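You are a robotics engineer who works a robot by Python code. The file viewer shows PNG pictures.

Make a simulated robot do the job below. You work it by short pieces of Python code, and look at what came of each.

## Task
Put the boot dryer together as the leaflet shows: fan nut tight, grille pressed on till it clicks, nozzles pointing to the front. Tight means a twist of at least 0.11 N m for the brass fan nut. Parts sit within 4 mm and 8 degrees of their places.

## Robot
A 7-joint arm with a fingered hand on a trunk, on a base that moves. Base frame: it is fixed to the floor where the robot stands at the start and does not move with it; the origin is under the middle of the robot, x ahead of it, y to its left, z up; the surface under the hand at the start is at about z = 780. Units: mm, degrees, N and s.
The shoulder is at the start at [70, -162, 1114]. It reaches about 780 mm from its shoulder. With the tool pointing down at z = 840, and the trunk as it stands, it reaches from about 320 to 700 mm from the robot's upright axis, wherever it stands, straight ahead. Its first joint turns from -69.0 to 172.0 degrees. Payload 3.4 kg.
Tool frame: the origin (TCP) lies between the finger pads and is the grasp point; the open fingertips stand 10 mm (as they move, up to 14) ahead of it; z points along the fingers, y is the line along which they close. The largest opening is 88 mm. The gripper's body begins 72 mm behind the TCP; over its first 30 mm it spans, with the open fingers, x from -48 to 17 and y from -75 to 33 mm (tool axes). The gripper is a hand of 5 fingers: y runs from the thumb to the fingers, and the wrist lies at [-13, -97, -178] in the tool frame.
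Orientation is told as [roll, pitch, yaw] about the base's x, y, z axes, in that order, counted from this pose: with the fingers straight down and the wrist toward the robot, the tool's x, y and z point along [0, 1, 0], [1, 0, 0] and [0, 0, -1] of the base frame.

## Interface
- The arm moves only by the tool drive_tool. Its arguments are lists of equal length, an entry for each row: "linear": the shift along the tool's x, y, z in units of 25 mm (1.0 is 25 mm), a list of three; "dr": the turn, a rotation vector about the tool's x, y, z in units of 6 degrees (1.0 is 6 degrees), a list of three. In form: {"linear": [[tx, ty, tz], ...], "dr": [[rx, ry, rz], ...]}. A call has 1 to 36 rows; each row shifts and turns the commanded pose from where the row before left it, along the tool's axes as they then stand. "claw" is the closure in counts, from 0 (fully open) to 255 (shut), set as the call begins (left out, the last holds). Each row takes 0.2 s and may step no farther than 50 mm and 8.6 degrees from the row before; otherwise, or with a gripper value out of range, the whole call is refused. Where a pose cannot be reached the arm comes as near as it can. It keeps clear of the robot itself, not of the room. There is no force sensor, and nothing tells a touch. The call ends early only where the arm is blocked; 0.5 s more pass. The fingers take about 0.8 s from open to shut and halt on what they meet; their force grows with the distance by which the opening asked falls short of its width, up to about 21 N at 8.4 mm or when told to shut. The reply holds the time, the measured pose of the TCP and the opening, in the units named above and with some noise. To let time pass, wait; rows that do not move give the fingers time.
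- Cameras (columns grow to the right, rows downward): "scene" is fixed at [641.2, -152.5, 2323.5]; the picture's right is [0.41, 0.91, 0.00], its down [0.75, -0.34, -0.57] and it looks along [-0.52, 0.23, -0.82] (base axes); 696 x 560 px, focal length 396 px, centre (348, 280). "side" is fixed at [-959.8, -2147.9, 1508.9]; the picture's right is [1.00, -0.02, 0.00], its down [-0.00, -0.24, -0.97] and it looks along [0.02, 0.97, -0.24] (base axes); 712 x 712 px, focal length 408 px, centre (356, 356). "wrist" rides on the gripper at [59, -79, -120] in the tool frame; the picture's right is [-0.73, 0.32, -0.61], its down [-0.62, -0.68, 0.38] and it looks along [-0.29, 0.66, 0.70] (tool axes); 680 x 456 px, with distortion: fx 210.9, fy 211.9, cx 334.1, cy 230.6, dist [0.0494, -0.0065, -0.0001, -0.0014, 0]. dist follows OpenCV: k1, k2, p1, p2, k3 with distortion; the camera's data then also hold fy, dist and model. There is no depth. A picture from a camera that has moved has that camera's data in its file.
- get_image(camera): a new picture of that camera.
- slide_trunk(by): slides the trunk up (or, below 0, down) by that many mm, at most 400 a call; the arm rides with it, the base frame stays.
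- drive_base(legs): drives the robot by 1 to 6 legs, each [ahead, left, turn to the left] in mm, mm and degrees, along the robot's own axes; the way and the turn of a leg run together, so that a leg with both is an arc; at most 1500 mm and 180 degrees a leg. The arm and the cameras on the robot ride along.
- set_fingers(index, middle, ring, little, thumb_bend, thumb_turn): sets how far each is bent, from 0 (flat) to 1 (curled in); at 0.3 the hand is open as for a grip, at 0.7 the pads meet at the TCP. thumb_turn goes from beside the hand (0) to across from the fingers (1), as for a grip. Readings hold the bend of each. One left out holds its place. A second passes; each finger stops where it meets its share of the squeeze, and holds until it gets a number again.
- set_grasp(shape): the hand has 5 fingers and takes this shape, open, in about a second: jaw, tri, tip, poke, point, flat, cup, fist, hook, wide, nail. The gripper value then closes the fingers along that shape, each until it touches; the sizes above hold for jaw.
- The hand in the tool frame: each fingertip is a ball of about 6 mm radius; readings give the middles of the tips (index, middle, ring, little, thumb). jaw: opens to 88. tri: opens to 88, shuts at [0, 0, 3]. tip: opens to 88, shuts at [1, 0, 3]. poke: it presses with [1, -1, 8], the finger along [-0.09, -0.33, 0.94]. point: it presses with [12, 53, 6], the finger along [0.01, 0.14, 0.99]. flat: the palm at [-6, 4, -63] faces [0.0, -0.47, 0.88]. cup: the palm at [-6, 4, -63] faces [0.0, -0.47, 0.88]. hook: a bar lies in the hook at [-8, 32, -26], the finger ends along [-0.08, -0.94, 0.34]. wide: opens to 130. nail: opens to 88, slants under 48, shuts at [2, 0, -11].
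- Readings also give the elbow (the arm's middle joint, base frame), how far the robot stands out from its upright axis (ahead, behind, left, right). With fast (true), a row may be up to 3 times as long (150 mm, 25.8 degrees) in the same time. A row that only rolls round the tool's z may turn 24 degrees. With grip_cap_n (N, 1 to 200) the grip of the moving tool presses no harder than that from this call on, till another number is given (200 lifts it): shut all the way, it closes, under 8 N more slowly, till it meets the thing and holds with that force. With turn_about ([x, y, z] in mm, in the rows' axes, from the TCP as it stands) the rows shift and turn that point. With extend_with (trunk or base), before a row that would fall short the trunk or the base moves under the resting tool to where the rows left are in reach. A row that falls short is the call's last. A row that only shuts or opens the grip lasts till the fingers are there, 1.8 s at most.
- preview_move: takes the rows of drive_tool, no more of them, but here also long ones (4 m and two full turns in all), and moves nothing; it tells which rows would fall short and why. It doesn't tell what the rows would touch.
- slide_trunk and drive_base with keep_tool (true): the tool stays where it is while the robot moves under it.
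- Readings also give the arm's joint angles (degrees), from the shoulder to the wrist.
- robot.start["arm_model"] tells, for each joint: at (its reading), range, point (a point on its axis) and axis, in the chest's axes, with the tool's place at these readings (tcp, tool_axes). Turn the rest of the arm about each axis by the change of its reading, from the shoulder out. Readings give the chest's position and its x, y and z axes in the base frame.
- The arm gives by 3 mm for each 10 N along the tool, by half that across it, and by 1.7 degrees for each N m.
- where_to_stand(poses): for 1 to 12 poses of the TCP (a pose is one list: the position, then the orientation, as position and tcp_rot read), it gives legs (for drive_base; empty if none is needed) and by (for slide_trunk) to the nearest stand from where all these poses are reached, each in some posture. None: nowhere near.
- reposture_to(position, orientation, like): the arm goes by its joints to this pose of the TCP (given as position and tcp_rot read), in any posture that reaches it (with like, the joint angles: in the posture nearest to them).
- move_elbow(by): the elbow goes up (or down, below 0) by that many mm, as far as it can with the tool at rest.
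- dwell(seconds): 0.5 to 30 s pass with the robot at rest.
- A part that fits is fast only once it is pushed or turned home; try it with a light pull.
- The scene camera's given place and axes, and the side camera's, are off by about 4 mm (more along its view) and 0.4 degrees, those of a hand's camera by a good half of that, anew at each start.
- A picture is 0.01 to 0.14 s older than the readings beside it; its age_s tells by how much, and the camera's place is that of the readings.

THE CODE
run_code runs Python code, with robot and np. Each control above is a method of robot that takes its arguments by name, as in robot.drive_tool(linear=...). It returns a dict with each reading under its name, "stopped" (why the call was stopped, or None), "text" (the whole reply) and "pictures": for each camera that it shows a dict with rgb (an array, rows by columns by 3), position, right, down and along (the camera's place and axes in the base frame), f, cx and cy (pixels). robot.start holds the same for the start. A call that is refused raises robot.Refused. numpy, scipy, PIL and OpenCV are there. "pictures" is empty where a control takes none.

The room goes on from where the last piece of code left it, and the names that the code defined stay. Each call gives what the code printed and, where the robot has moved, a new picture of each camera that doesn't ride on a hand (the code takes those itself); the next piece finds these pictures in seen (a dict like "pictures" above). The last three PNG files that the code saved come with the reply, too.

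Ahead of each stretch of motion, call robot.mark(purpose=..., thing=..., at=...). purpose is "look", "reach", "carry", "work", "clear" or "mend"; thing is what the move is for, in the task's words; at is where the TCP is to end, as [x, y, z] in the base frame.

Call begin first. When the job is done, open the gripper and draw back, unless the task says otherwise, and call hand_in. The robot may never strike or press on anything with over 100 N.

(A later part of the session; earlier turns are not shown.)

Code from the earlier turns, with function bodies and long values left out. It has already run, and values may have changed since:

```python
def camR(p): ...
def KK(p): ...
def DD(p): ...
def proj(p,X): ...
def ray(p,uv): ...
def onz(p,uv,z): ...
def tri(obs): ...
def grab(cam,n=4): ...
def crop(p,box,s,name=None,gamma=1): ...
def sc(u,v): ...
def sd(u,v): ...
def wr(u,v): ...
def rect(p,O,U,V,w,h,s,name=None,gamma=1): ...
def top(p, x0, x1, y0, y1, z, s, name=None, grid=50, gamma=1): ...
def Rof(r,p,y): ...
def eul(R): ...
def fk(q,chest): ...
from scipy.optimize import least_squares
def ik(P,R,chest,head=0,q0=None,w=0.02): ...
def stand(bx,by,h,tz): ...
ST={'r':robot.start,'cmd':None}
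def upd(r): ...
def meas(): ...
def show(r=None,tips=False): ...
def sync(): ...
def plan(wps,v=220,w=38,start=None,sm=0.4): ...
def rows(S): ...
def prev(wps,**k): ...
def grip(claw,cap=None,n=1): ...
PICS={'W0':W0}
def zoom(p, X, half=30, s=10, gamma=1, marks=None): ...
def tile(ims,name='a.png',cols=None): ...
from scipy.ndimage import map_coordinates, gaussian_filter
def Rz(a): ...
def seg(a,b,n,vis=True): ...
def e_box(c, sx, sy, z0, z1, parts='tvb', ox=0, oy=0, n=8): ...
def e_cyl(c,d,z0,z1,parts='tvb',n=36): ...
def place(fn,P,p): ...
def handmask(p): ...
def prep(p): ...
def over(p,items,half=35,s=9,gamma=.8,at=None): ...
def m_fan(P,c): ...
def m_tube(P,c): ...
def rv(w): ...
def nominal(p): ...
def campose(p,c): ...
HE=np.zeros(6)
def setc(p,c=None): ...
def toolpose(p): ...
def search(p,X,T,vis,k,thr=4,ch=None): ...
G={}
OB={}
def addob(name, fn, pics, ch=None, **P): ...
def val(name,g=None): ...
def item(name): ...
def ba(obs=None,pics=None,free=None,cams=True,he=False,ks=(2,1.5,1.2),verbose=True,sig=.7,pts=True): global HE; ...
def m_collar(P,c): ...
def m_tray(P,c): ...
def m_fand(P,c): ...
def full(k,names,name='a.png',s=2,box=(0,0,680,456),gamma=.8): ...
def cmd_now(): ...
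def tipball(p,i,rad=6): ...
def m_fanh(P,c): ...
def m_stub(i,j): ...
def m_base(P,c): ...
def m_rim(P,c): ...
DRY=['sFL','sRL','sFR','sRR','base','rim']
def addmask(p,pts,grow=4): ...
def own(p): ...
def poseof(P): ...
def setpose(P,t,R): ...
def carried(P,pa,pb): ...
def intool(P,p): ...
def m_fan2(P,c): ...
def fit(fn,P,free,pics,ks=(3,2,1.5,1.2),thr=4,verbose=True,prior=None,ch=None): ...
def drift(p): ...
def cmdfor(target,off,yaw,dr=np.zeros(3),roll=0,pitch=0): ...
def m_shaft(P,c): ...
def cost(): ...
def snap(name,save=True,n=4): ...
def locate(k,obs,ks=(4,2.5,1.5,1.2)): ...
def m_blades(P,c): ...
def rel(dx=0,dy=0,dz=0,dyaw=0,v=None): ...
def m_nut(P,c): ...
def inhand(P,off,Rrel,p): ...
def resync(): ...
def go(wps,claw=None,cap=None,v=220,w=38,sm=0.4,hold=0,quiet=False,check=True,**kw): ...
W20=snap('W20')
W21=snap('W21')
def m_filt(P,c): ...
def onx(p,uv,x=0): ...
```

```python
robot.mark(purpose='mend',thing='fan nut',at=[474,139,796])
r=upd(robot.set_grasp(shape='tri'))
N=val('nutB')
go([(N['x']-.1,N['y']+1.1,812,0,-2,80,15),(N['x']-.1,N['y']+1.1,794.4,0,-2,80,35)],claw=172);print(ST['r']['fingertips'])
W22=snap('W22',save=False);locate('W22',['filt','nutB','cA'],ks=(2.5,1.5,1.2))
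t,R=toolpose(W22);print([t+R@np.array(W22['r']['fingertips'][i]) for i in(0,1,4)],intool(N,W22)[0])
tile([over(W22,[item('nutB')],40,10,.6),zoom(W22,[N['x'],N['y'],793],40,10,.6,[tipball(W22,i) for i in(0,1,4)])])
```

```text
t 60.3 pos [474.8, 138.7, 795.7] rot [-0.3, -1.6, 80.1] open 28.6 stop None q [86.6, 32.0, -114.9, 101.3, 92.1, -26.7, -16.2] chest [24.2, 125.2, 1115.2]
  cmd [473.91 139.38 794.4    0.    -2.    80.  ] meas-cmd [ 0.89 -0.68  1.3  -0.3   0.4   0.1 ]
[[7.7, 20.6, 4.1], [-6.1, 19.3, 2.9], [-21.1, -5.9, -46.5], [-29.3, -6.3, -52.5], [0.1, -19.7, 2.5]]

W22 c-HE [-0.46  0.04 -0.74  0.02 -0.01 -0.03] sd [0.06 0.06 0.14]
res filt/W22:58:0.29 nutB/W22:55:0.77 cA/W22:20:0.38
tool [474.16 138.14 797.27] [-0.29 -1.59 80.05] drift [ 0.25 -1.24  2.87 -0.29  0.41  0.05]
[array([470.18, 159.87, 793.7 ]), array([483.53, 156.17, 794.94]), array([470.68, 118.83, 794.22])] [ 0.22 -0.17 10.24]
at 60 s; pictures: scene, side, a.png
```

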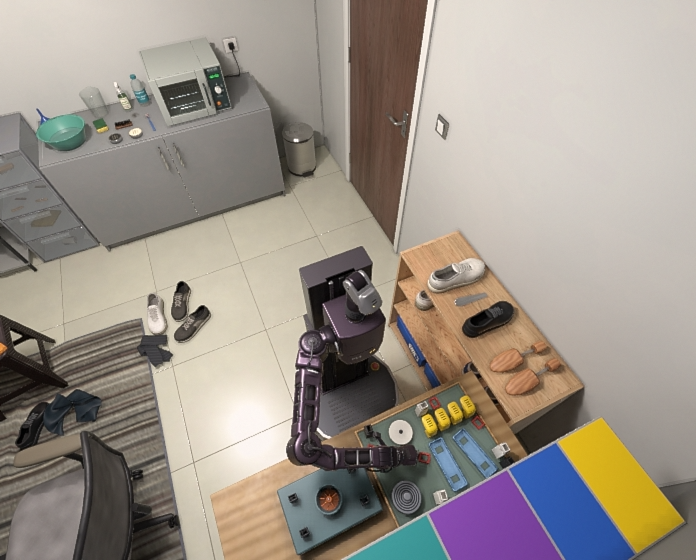

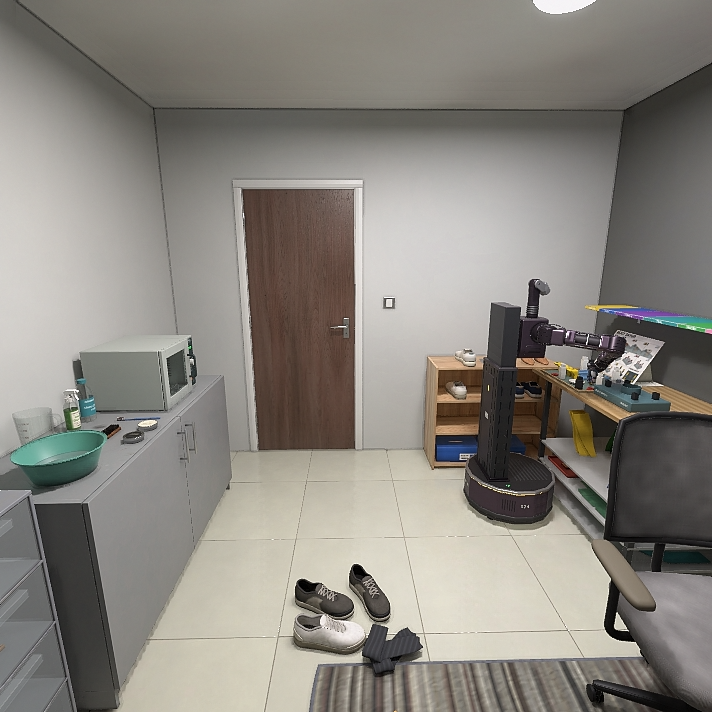

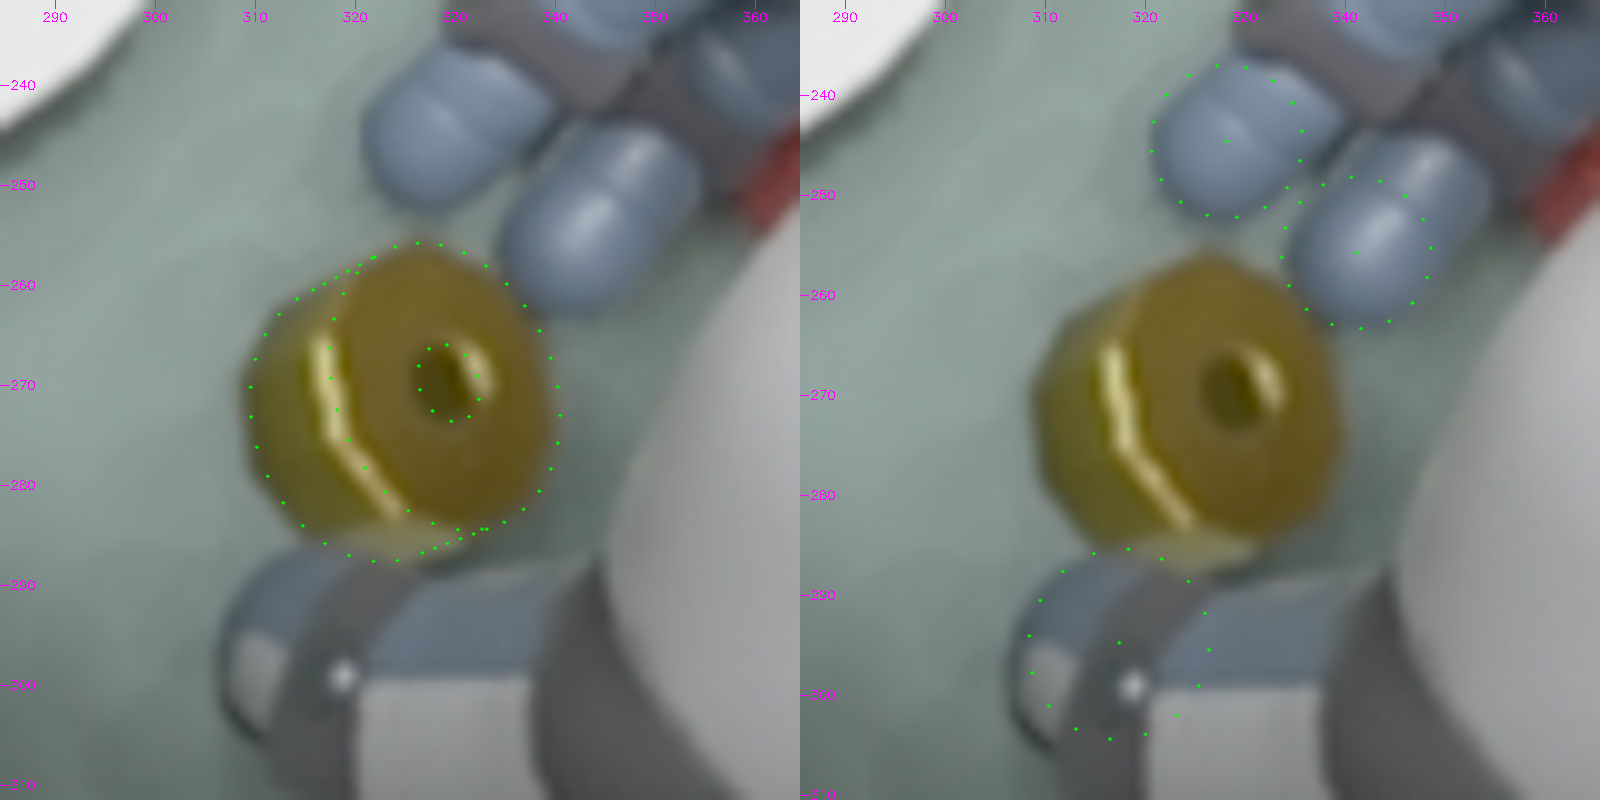

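```python
go([rel(0,0,-1.2)],claw=255,cap=8,hold=3);print(ST['r']['fingertips'])
W23=snap('W23',save=False);locate('W23',['filt','cA'],ks=(2.5,1.5,1.2))
N23=fit(m_nut,val('nutB'),'x y',[W23]);print(intool(N23,W23)[0])
robot.mark(purpose='carry',thing='fan nut',at=[496,-163,876])
go([rel(0,0,14,0,50),rel(4,0,60,4,150)]);print(ST['r']['fingertips'])
W24=snap('W24',save=False)
tile([over(W23,[(m_nut,N23)],30,12,.6),over(W24,[(m_nut,carried(N23,W23,W24))],30,12,.6)])
```

```text
t 62.5 pos [472.6, 137.1, 797.2] rot [-0.4, -1.4, 80.0] open 11.8 stop None q [86.7, 32.0, -114.9, 101.4, 92.0, -26.9, -16.1] chest [25.0, 124.6, 1117.1]
  cmd [473.91 139.38 793.2    0.    -2.    80.  ] meas-cmd [-1.31 -2.28  4.   -0.4   0.6   0.  ]
[[7.9, 9.7, 3.3], [-7.3, 10.9, 2.8], [-19.8, -5.9, -53.1], [-29.2, -6.0, -58.6], [0.3, -16.5, 2.7]]

W23 c-HE [-0.95 -0.26 -0.37  0.02  0.   -0.05] sd [0.07 0.07 0.16]
res filt/W23:57:0.22 cA/W23:20:0.42
tool [473.79 137.26 797.83] [-0.36 -1.41 80.02] drift [-0.12 -2.13  4.63 -0.36  0.59  0.02]
x=473.34(0.53) y=139.19(0.40) | n 18 res 0.51
[ 0.85  1.56 10.84]
t 64.7 pos [477.4, 139.6, 853.5] rot [-0.2, -2.0, 84.1] open 13.3 stop None q [93.5, 33.7, -110.8, 103.7, 104.0, -33.9, -24.4] chest [25.6, 124.4, 1107.3]
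  cmd [477.91 139.38 853.2    0.    -2.    84.  ] meas-cmd [-0.51  0.22  0.3  -0.2   0.    0.1 ]
[[7.9, 9.7, 3.3], [-7.7, 11.6, 3.1], [-20.9, -3.8, -54.8], [-31.0, -5.6, -58.8], [0.3, -16.5, 2.7]]
at 65 s; pictures: scene, side, a.png
```

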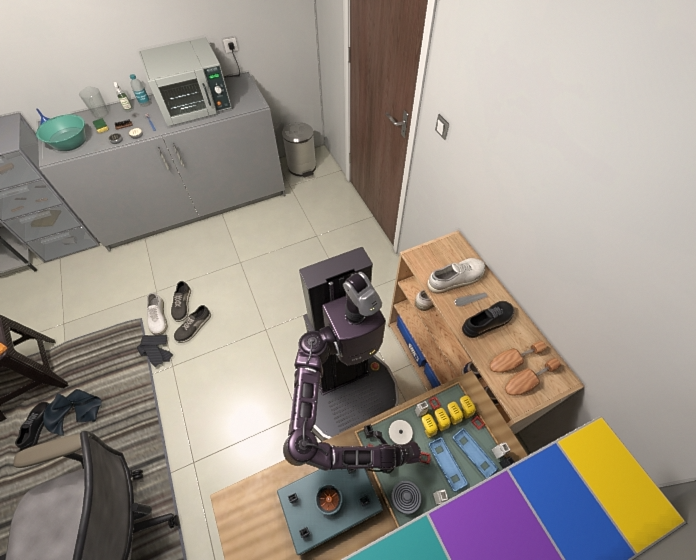

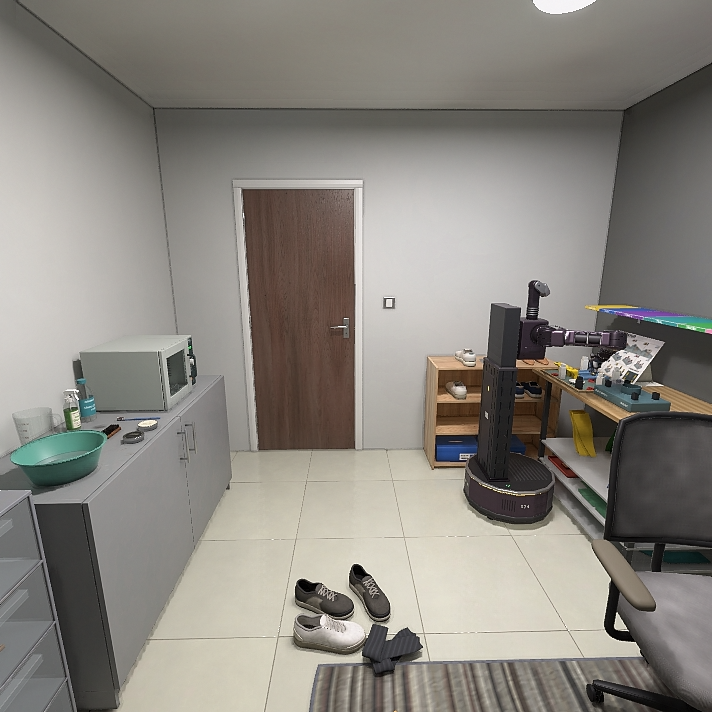

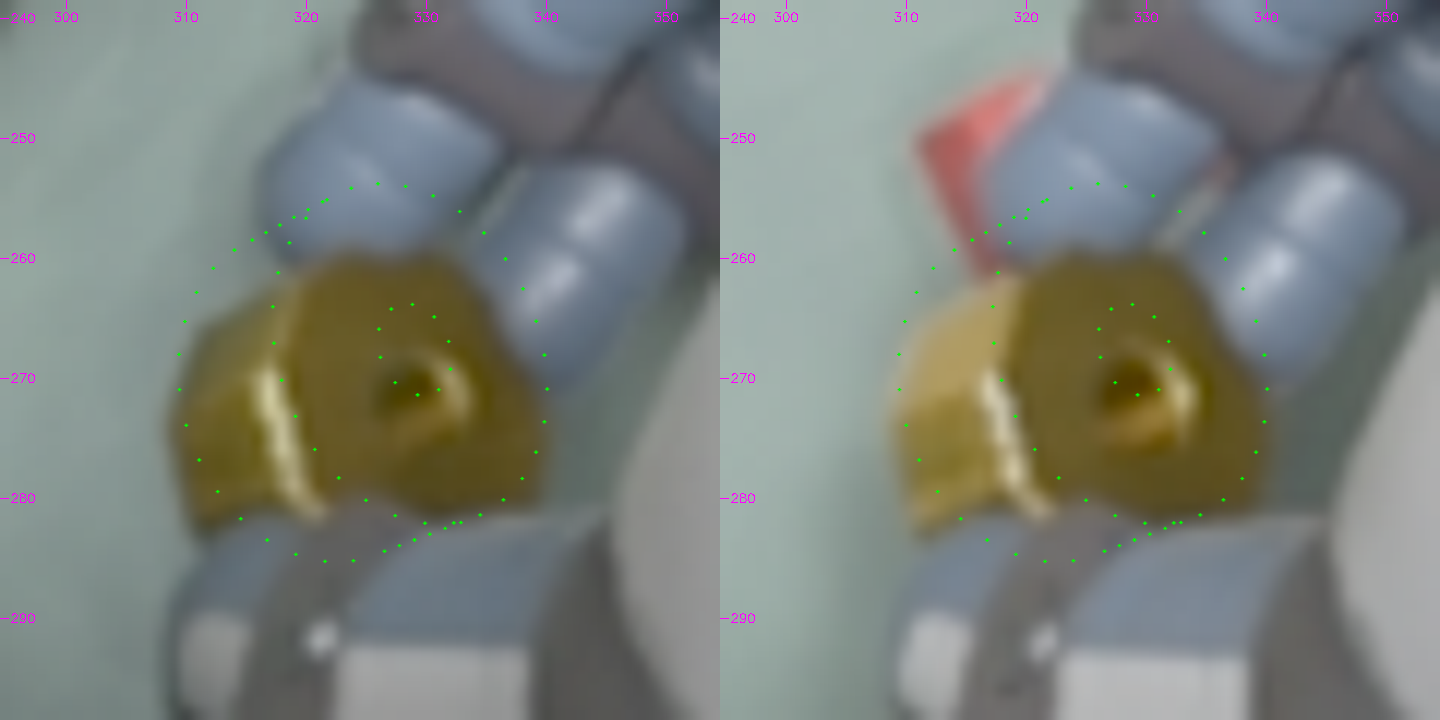

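```python
def onzt(p,uv,z):
    t,R=toolpose(p);o=R.T@(p['position']-t);d=R.T@ray(p,uv);return o+d*(z-o[2])/d[2]
tp=np.array(W24['r']['fingertips'])[[0,1,4]]
s=least_squares(lambda x:np.linalg.norm(tp[:,:2]-x[:2],axis=1)-x[2]+[0,0,.3],[0,0,14]);print(s.x)
for z in(-1,0,.75,1.5):print(onzt(W24,(329,271.7),z))
top_=onzt(W24,(329,271.7),.3);Rz_=Rof(0,-2,0).T@np.array([0,0,-1.]);offN=top_+10.1*Rz_;print(offN)
c=cmdfor([G['d.x'],G['d.y'],867],offN,112,np.array([-.3,0,1.5]),pitch=-2);print(c)
go([(490,115,908,0,-2,88),(c[0],c[1]+10,905,0,-2,110),(c[0],c[1],893,0,-2,112,120),(*c,70)]);print(ST['r']['fingertips'])
W25=snap('W25');addmask(W25,[(308,270),(330,255),(342,275),(312,290)]);locate('W25',DRY)
t,R=toolpose(W25);print('nut bottom',t+R@offN)
sh=[[G['d.x'],G['d.y'],z] for z in(854,858,862)]
tile([zoom(W25,(325,272),30,12,.6,[sh]),over(W25,[item('rim'),(m_fan,{**val('fanB'),'x':G['d.x'],'y':G['d.y']})],60,6,.6)])
```

```text
[-1.44 -1.96 14.94]
[ 0.43 -2.18 -1.  ]
[-0.08 -1.52  0.  ]
[-0.47 -1.02  0.75]
[-0.85 -0.53  1.5 ]
[-0.24 -1.67 10.39]
[ 494.99 -162.1   875.95    0.     -2.    112.  ]
t 67.6 pos [493.4, -162.0, 877.7] rot [0.1, -1.8, 111.7] open 12.3 stop None q [101.7, 53.4, -124.9, 69.4, 144.8, -80.4, -111.4] chest [26.0, 124.7, 1113.4]
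  cmd [ 494.99 -162.1   875.95    0.     -2.    112.  ] meas-cmd [-1.59  0.1   1.75  0.1   0.2  -0.3 ]
[[8.2, 9.5, 4.2], [-7.7, 10.4, 3.5], [-20.9, -3.8, -54.8], [-31.0, -5.6, -58.8], [0.3, -16.5, 2.7]]

W25 c-HE [-0.91  1.06  0.17  0.02  0.   -0.  ] sd [0.07 0.07 0.17]
res sFL/W25:35:0.32 sFR/W25:26:0.27 base/W25:29:0.28 rim/W25:47:0.20
tool [ 494.43 -160.49  877.92] [  0.03  -1.76 111.65] drift [-0.56  1.6   1.98  0.03  0.24 -0.35]
nut bottom [ 495.15 -161.67  867.48]
at 68 s; pictures: scene, side, w.png, a.png
```

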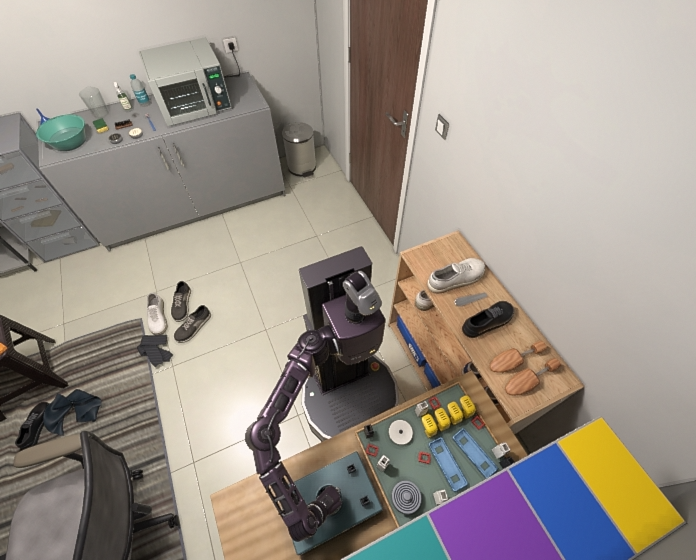

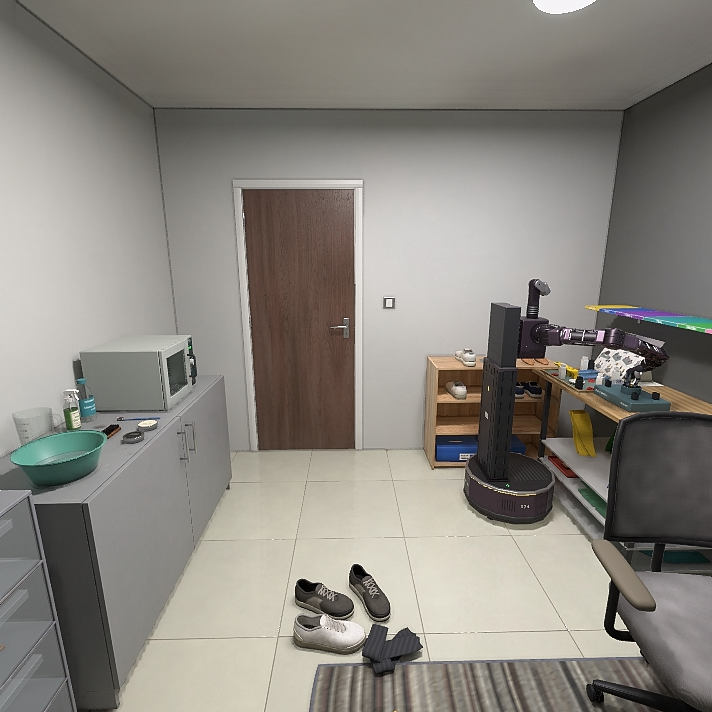

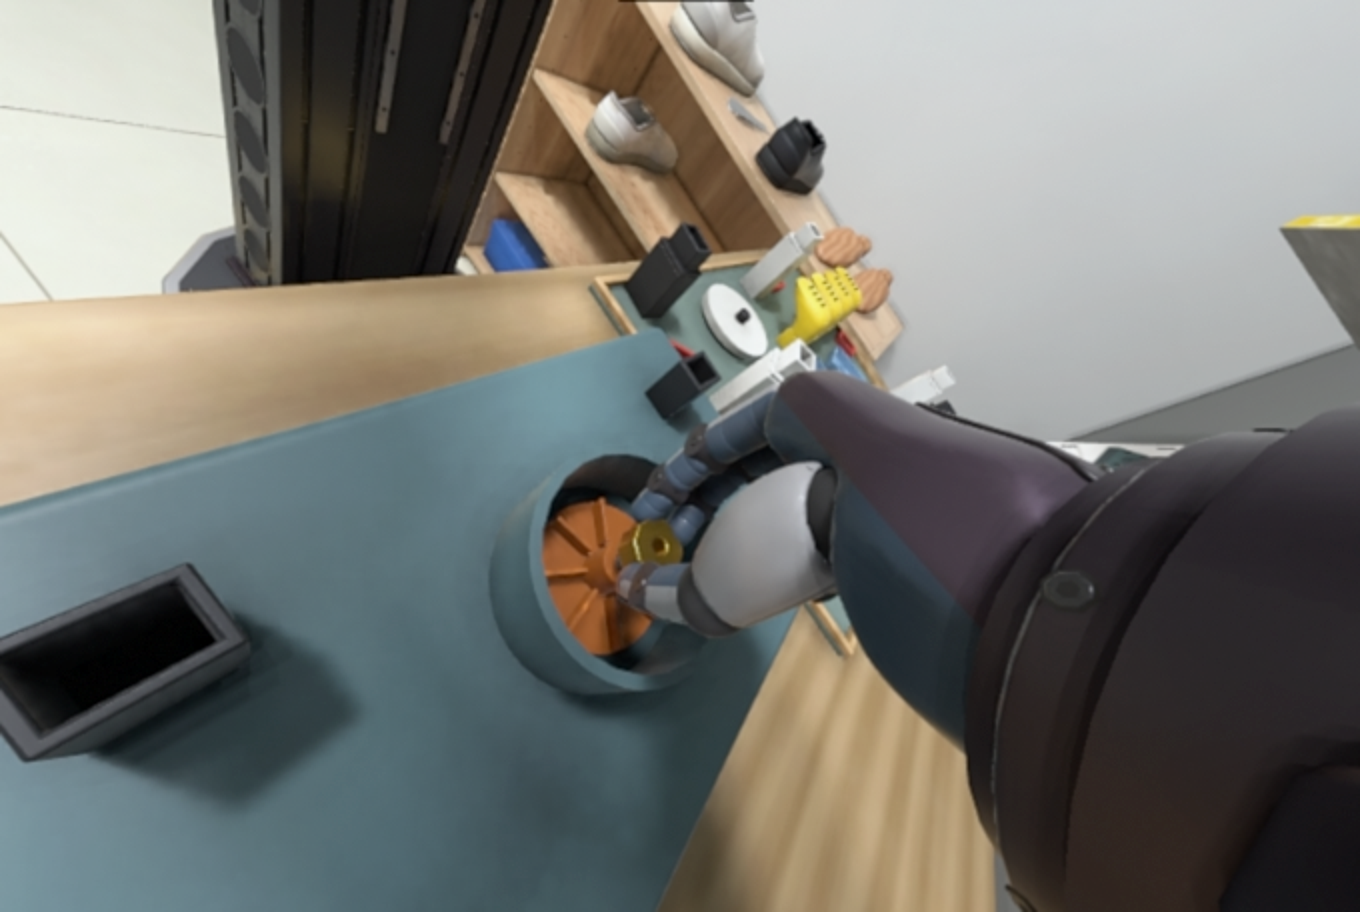

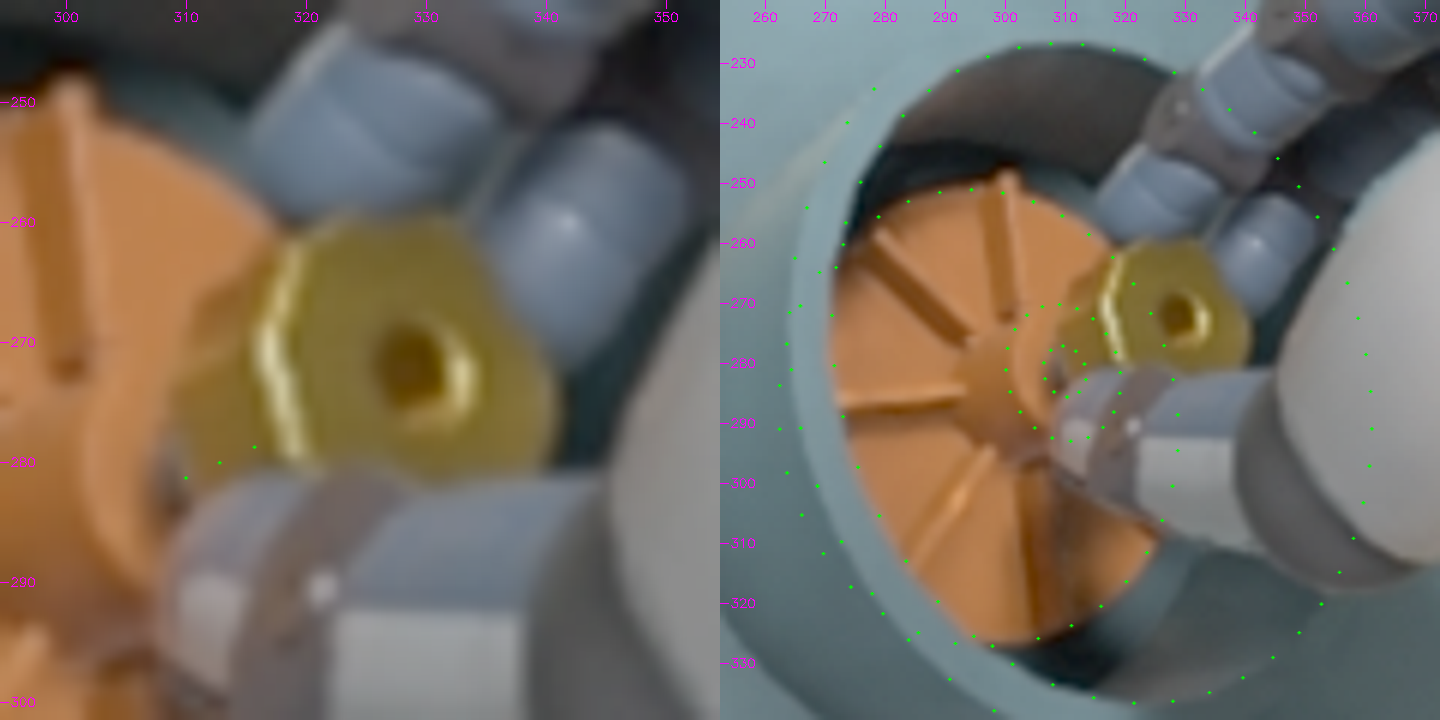

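```python
print(G['d.x'],G['d.y'],G['d.z'])
nb=t+R@offN;dx,dy=G['d.x']-nb[0],G['d.y']-nb[1]
go([rel(dx,dy,-2.5),rel(dx,dy,-8)],v=15);print(ST['r']['fingertips'])
W26=snap('W26',save=False);addmask(W26,[(308,270),(330,255),(342,275),(312,290)]);locate('W26',DRY)
t,R=toolpose(W26);print('nut bottom',t+R@offN)
sh=[[G['d.x'],G['d.y'],z] for z in(854,858,862,866,870)]
tile([zoom(W26,(325,272),30,12,.6,[sh]),zoom(W25,(325,272),30,12,.6)])
```

```text
495.4009428724822 -163.22165966165616 835.5919754015046
t 69.1 pos [495.1, -164.6, 869.6] rot [0.1, -1.8, 111.8] open 11.6 stop None q [100.5, 53.4, -124.6, 68.6, 144.6, -80.3, -112.3] chest [25.6, 125.2, 1113.4]
  cmd [ 495.24 -163.65  867.95    0.     -2.    112.  ] meas-cmd [-0.14 -0.95  1.65  0.1   0.2  -0.2 ]
[[6.9, 10.1, 3.3], [-8.0, 12.4, 3.1], [-20.9, -3.8, -54.8], [-31.0, -5.6, -58.8], [0.1, -15.3, 2.4]]

W26 c-HE [ 0.15  1.05 -0.64  0.03 -0.02 -0.03] sd [0.07 0.07 0.15]
res sFL/W26:33:0.42 sFR/W26:14:0.54 base/W26:35:0.46 rim/W26:44:0.29
tool [ 493.92 -163.01  871.36] [  0.09  -1.78 111.74] drift [-1.33  0.65  3.41  0.09  0.22 -0.26]
nut bottom [ 494.62 -164.18  860.91]
at 69 s; pictures: scene, side, a.png
```

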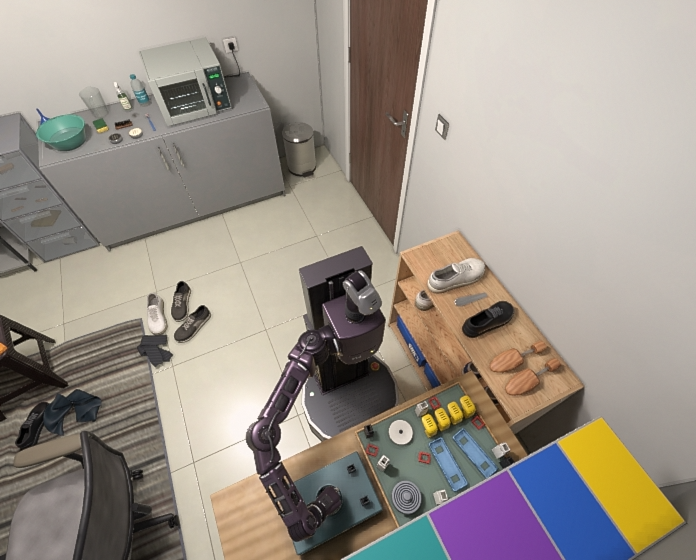

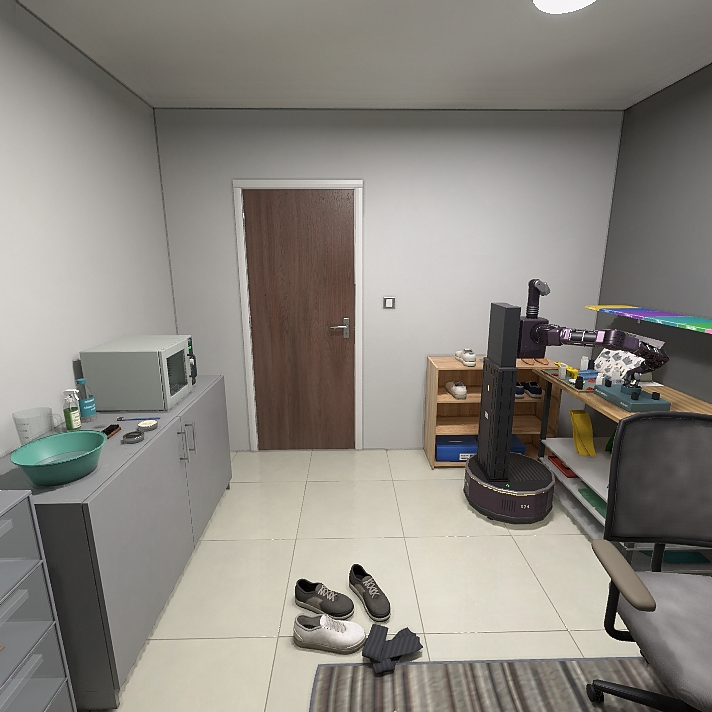

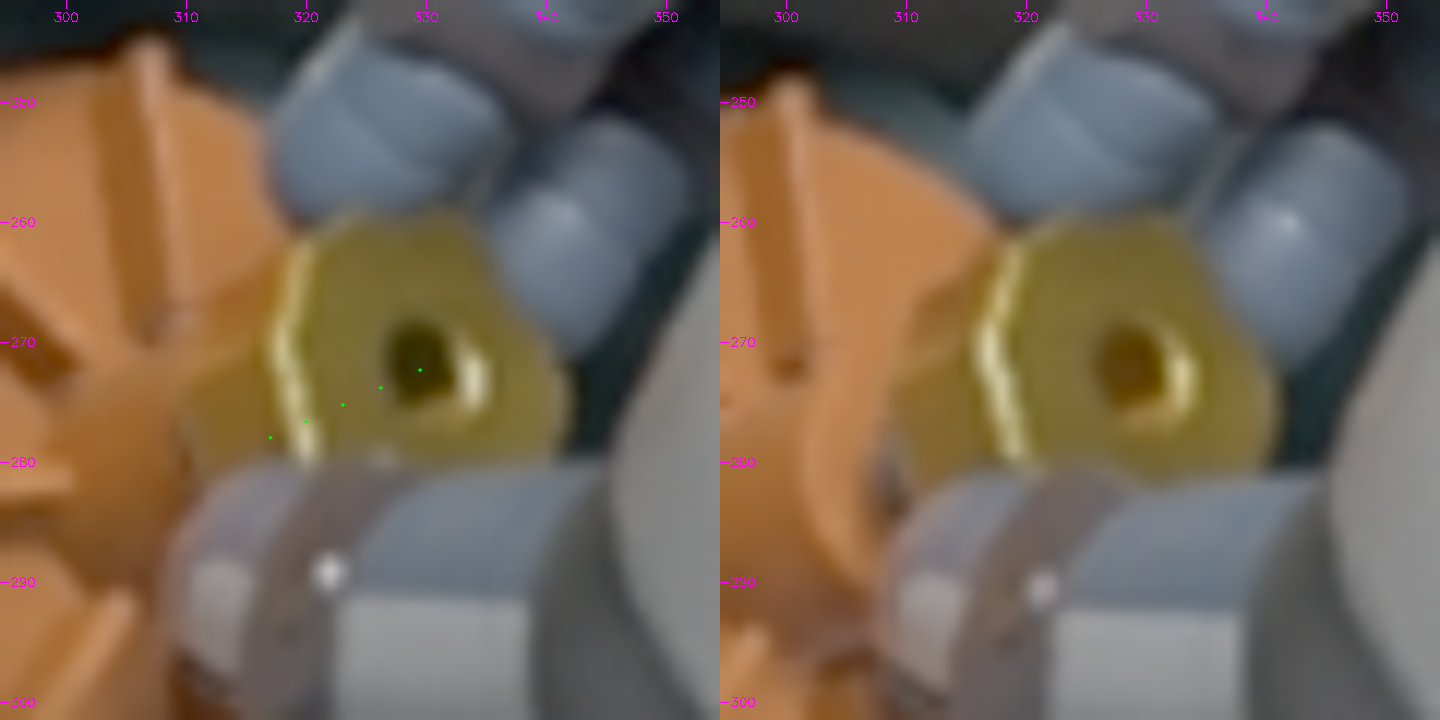

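```python
robot.mark(purpose='work',thing='fan nut',at=[495.5,-163.2,867])
AX=np.array([G['d.x'],G['d.y']])
def nutpose(yaw,z,pitch=0,off=(-.8,-.9,5)):
    f=np.clip((yaw+10)/122,0,1);dr=np.array([-.5-.5*f,.9*f])
    p=AX-(Rof(0,pitch,yaw)@np.array(off))[:2]-dr
    return (p[0],p[1],z,0,pitch,yaw)
ys=np.linspace(100,-80,10)
wp=[nutpose(y,867.8-1.2*i/9,-2*(1-i/9)) for i,y in enumerate(ys)]
prev(wp,w=42)
go(wp,w=42);print(ST['r']['fingertips'])
W27=snap('W27');addmask(W27,[(308,270),(330,255),(342,275),(312,290)]);locate('W27',DRY)
tile([zoom(W27,(325,272),30,12,.6,[sh]),over(W27,[item('rim')],60,6,.6)])
```

```text
25 rows: every row is in reach
fingertips at the last pose, as now bent (base frame): [[506.0, -173.0, 864.0], [492.0, -178.0, 865.0], [475.0, -164.0, 923.0], [465.0, -165.0, 927.0], [494.0, -150.0, 865.0]]
t 74.5 pos [497.6, -164.8, 869.2] rot [0.5, -0.6, -80.2] open 10.9 stop None q [116.6, 40.7, -142.8, 108.9, 74.7, -81.4, 146.2] chest [25.6, 124.8, 1113.5]
  cmd [ 496.85 -163.97  866.6     0.     -0.    -80.  ] meas-cmd [ 0.75 -0.83  2.6   0.5  -0.6  -0.2 ]
[[7.0, 9.4, 2.5], [-8.0, 12.4, 3.1], [-20.9, -3.8, -54.8], [-31.0, -5.6, -58.8], [0.2, -15.9, 3.8]]

W27 c-HE [-0.17 -0.02  0.92 -0.01 -0.03 -0.05] sd [0.06 0.07 0.17]
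res sRL/W27:22:0.41 sRR/W27:36:0.33 base/W27:27:0.42 rim/W27:45:0.25
tool [ 497.19 -165.11  869.15] [  0.4   -0.71 -80.25] drift [ 0.35 -1.14  2.55  0.4  -0.71 -0.25]
at 74 s; pictures: scene, side, w.png, a.png
```

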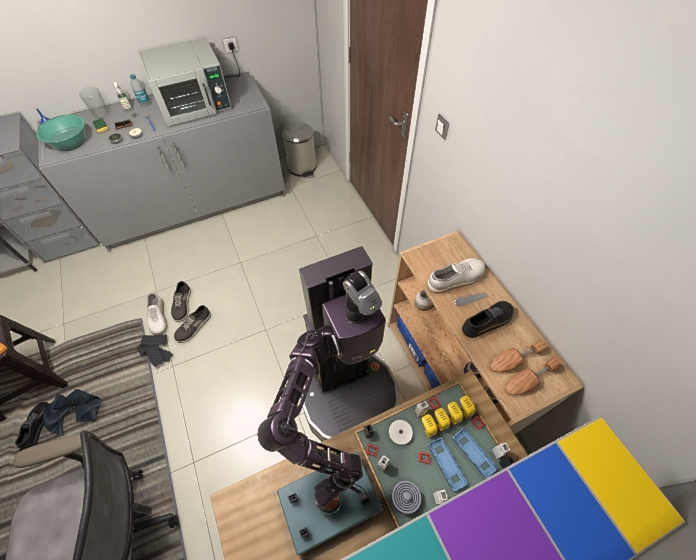

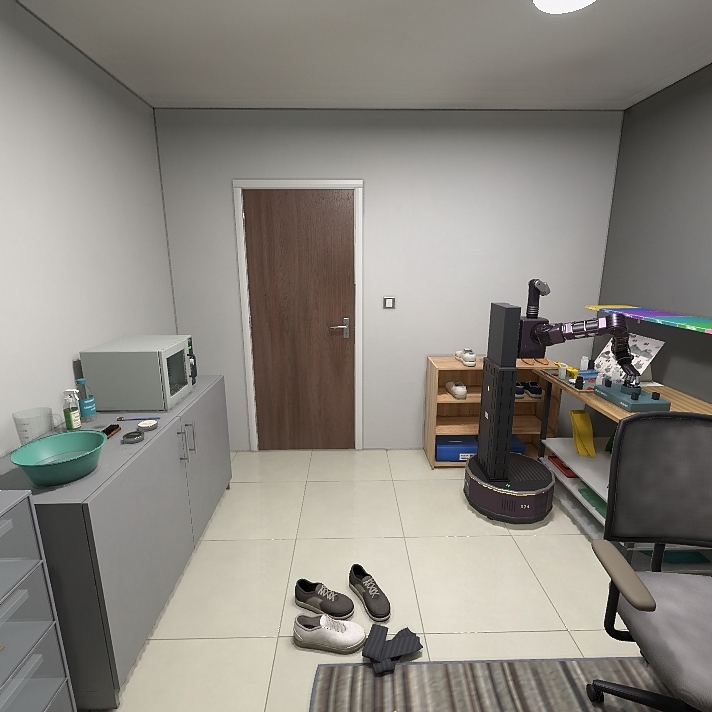

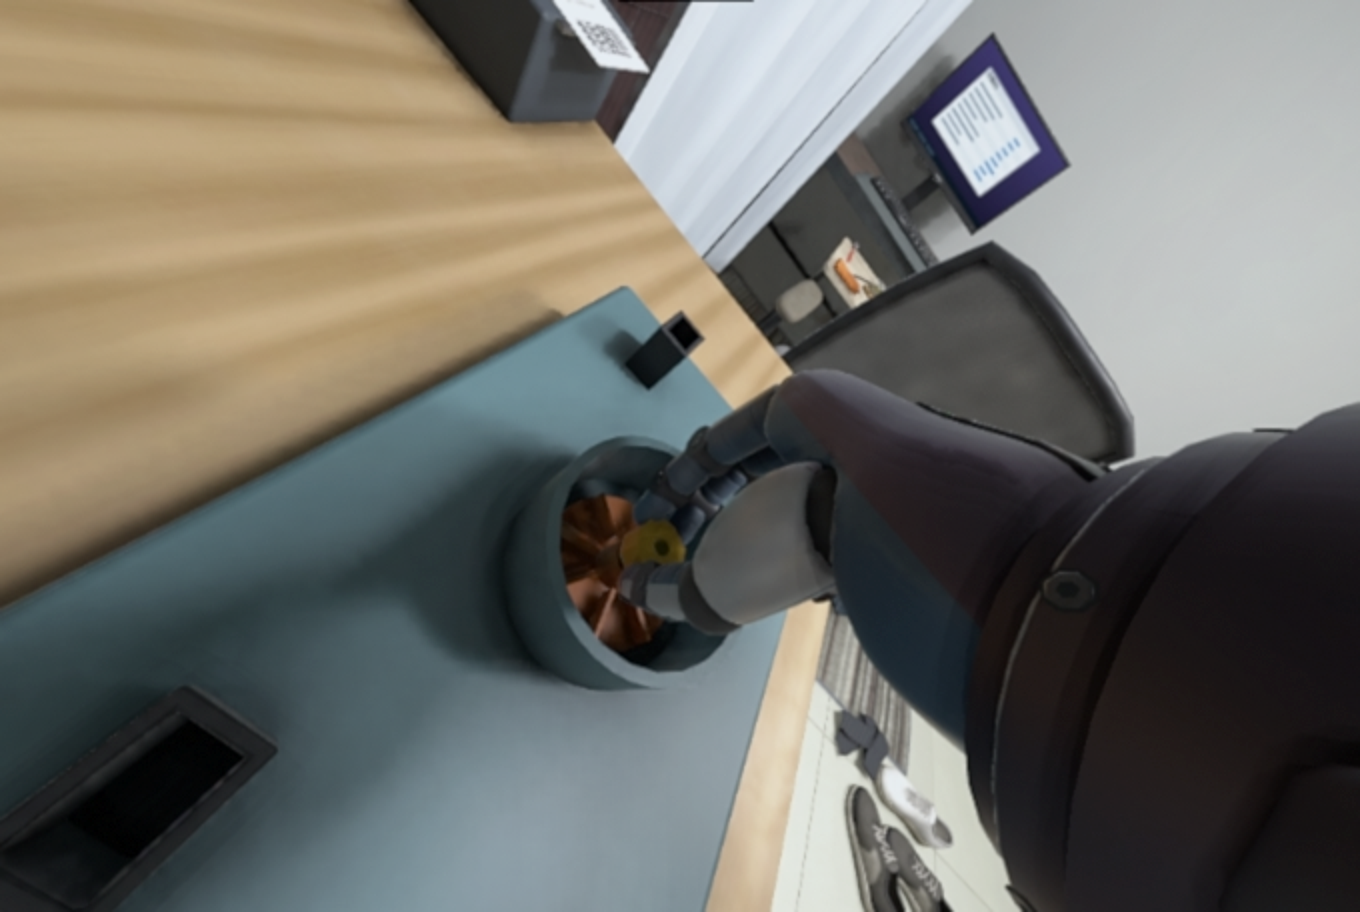

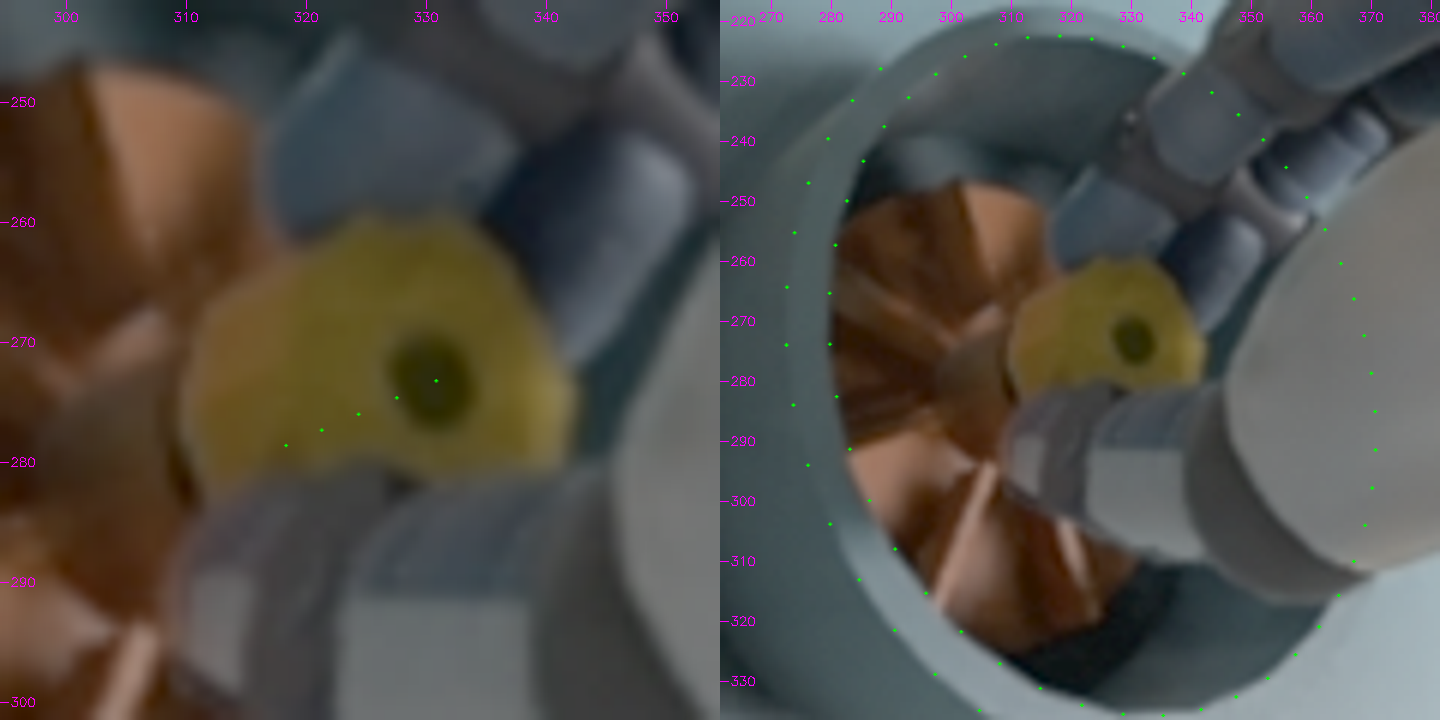

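```python
for tz in(0,80,160,240):
    c=np.array([25,125,1114.+tz]);res={}
    q=np.array([100,70,-117,119,52,-50,60.])
    for sg in(1,-1):
        qq=q.copy()
        for yaw in range(0,sg*200,sg*10):
            qq,e,pts=ik([495.4,-163.2,865],Rof(0,0,yaw),c,0,q0=qq)
            if e>.5:break
            res[sg]=(yaw,np.round(qq),np.round(pts[3]))
    print(tz,res)
```

```text
0 {1: (120, array([ 105.,   47., -138.,   66.,  152.,  -80., -124.]), array([ 317., -249., 1153.])), -1: (-90, array([ 117.,   36., -146.,  104.,   83.,  -80.,  152.]), array([ 335., -206., 1209.]))}
80 {1: (130, array([  92.,   40., -139.,   55.,  153.,  -80., -139.]), array([ 345., -218., 1182.])), -1: (-130, array([ 100.,   28., -146.,   78.,  107.,  -80.,  169.]), array([ 375., -166., 1221.]))}
160 {1: (120, array([  79.,   34., -144.,   41.,  -13.,   75.,   37.]), array([ 352., -194., 1203.])), -1: (-150, array([  84.,   22., -144.,   53.,  120.,  -80.,  171.]), array([ 382., -138., 1220.]))}
240 {1: (90, array([  62.,   35., -127.,   32.,   -9.,   61.,   51.]), array([ 321., -196., 1216.])), -1: (-140, array([  66.,   17., -130.,   32.,  104.,  -80.,  159.]), array([ 362., -105., 1213.]))}
at 74 s; pictures: none, as the robot has not moved
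```

```python
def rollrows(a,step=16):
    n=int(np.ceil(abs(a)/step))+1;w=np.ones(n);w[0]=w[-1]=.5
    return [[0,0,float(x)/6] for x in w/w.sum()*a]
def roll(a,claw,cap=None,pre=1,step=16,shift=None):
    D=[[0,0,0]]*pre+rollrows(a,step);L=[[0,0,0] for d in D]
    if shift is not None:
        s=np.array(shift,float);L.insert(pre,(Rof(*ST['cmd'][3:]).T@s/25).tolist());D.insert(pre,[0,0,0]);ST['cmd'][:3]+=s
    kw={} if cap is None else {'grip_cap_n':cap}
    r=upd(robot.drive_tool(linear=L,dr=D,claw=claw,**kw));ST['cmd'][5]-=a
    if r['stopped'] or 'out of reach' in r['text']: print(r['text']);resync();raise RuntimeError('short')
    show();return r
def holez(p,z0):
    # height of the nut's top: best match of its hole along the shaft's axis
    g=gaussian_filter(p['rgb'].astype(float).sum(2),.6);best=[]
    th=np.arange(24)*np.pi/12
    for z in np.arange(z0-4,z0+3,.1):
        f=lambda r:map_coordinates(g,proj(p,np.c_[AX[0]+r*np.cos(th),AX[1]+r*np.sin(th),0*th+z]).T[::-1],order=1)
        best.append((np.median(f(3.8)-f(2.0)),z))
    return max(best)[1]
robot.mark(purpose='work',thing='fan nut',at=[495.8,-163.3,867])
roll(-188,168,shift=[495.9-ST['cmd'][0],-163.3-ST['cmd'][1],-.6])
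W28=snap('W28',save=False);locate('W28',DRY)
print(holez(W28,869.8))
roll(186,255,cap=12,pre=2);print(ST['r']['fingertips'])
W29=snap('W29',save=False);addmask(W29,[(308,270),(330,255),(342,275),(312,290)]);locate('W29',DRY)
print(holez(W29,869))
tile([zoom(W28,(325,272),36,10,.6,[sh]),zoom(W29,(325,272),36,10,.6,[sh])])
```

```text
t 78.8 pos [495.5, -164.5, 867.9] rot [0.2, 0.0, 108.2] open 30.7 stop None q [92.6, 56.9, -109.6, 71.0, 134.5, -80.5, -103.7] chest [25.0, 124.4, 1115.6]
  cmd [ 495.9 -163.3  866.     0.    -0.   108. ] meas-cmd [-0.4 -1.2  1.9  0.2  0.   0.2]

W28 c-HE [-0.49  1.   -0.04  0.    0.01 -0.05] sd [0.06 0.07 0.15]
res sFL/W28:32:0.40 sFR/W28:28:0.30 base/W28:24:0.23 rim/W28:47:0.32
tool [ 495.4  -163.24  867.52] [  0.19  -0.04 108.11] drift [-0.5   0.06  1.52  0.19 -0.04  0.11]
869.3000000000008
t 83.0 pos [496.8, -163.2, 866.7] rot [0.0, -0.4, -78.0] open 13.5 stop None q [115.9, 42.0, -141.8, 109.9, 72.9, -81.7, 144.9] chest [25.9, 124.7, 1114.1]
  cmd [ 495.9 -163.3  866.     0.    -0.   -78. ] meas-cmd [ 0.9  0.1  0.7  0.  -0.4  0. ]
[[8.6, 10.8, 2.6], [-8.4, 13.0, 3.2], [-20.8, -3.6, -55.7], [-30.7, -3.8, -58.4], [-0.4, -13.6, 1.8]]

W29 c-HE [ 0.31  0.02  0.25 -0.03 -0.02 -0.01] sd [0.06 0.05 0.14]
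res sRL/W29:28:0.29 sRR/W29:36:0.27 base/W29:29:0.15 rim/W29:44:0.27
tool [ 496.17 -163.9   867.18] [  0.01  -0.45 -78.12] drift [ 0.27 -0.6   1.18  0.01 -0.45 -0.12]
869.400000000001
at 83 s; pictures: scene, side, a.png
```

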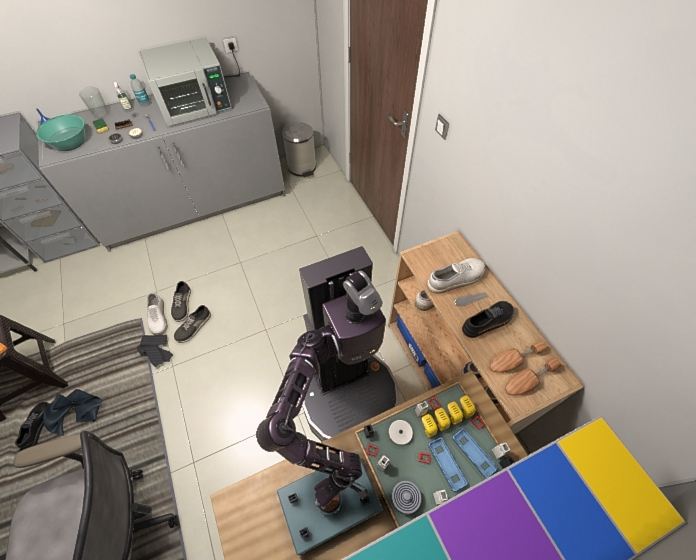

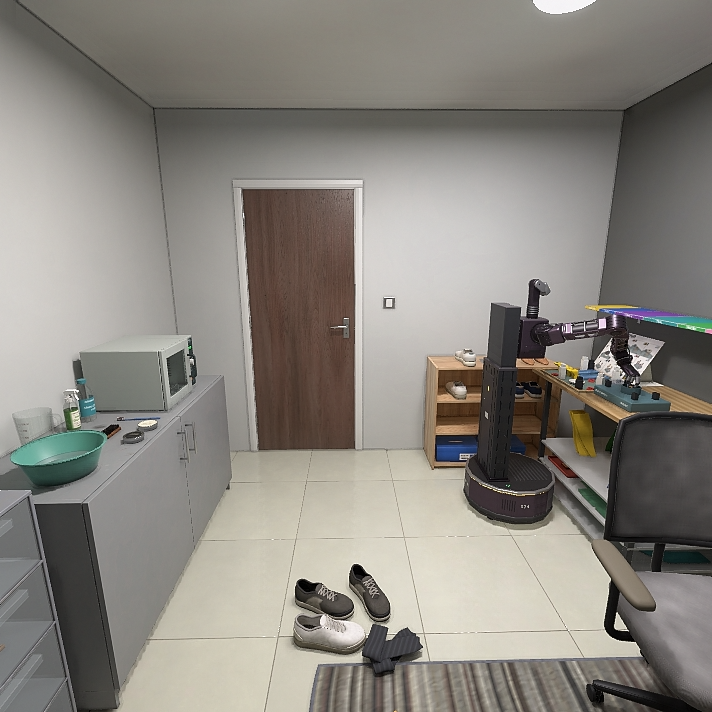

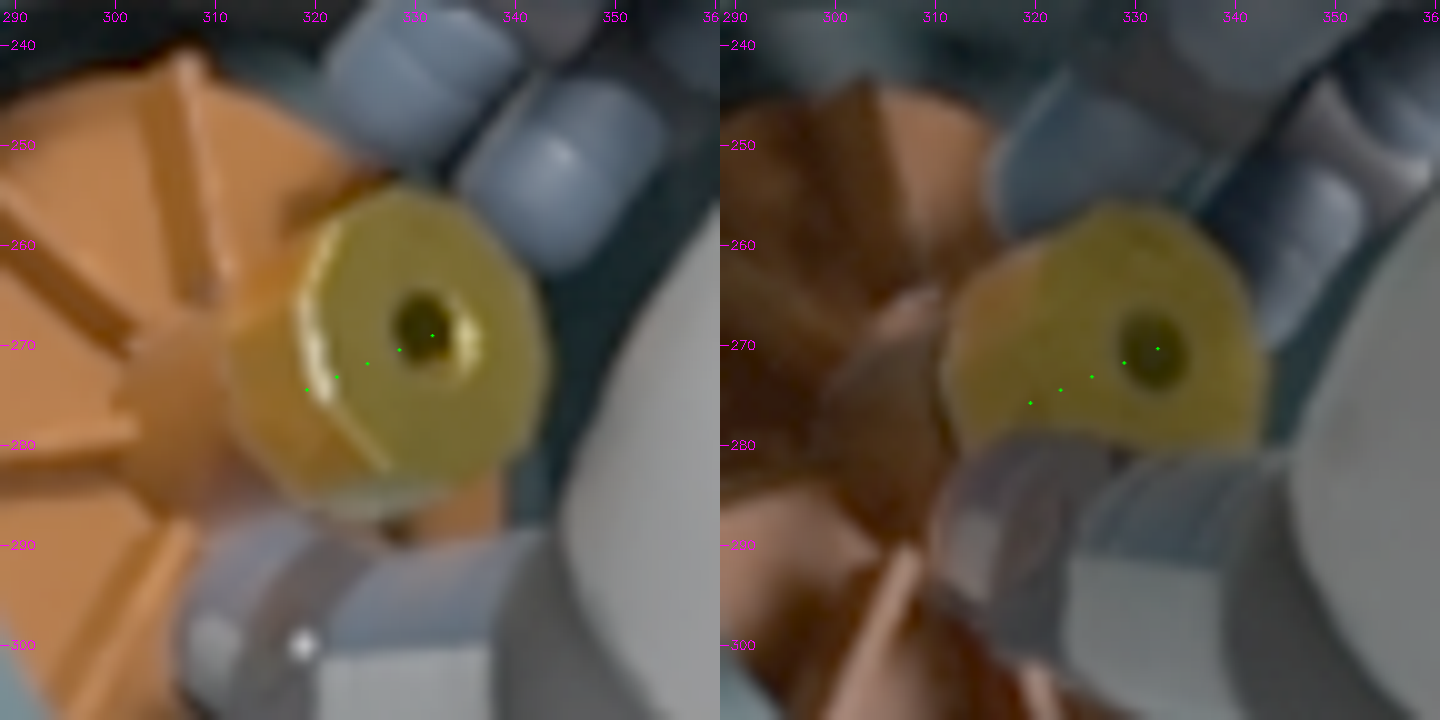

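```python
def holez(p,z0):
    g=gaussian_filter(p['rgb'].astype(float).sum(2),.4);u=proj(p,[AX[0],AX[1],z0])
    for it in range(4):
        yy,xx=np.mgrid[int(u[1])-7:int(u[1])+9,int(u[0])-7:int(u[0])+9];P=g[yy,xx];d=np.hypot(xx-u[0],yy-u[1])
        bg=np.median(P[(d>5.2)&(d<7)]);w=np.clip(bg-P,0,None)*(d<5.5);w=np.where(w>.25*w.max(),w,0)
        u=np.array([(w*xx).sum(),(w*yy).sum()])/w.sum()
    zs=np.arange(z0-6,z0+6,.02);d=np.linalg.norm(proj(p,np.c_[0*zs+AX[0],0*zs+AX[1],zs])-u,axis=1)
    return round(zs[d.argmin()],2),round(d.min(),2)
for k in('W26','W27','W28','W29'):print(k,holez(PICS[k],869.5))
hub=(m_nut,dict(x=AX[0],y=AX[1],z=G['d.z'],D=17.8,h=18.3,d=6))
tile([over(p,[(m_nut,dict(x=AX[0],y=AX[1],z=z-10.1,D=21,h=10.1,d=6)),hub],30,14,.6,at=(320,275)) for p,z in((W28,869.6),(W29,869.4))])
```

```text
W26 (np.float64(870.1), np.float64(0.63))
W27 (np.float64(869.72), np.float64(0.06))
W28 (np.float64(869.18), np.float64(0.89))
W29 (np.float64(869.42), np.float64(0.35))
at 83 s; pictures: a.png
```

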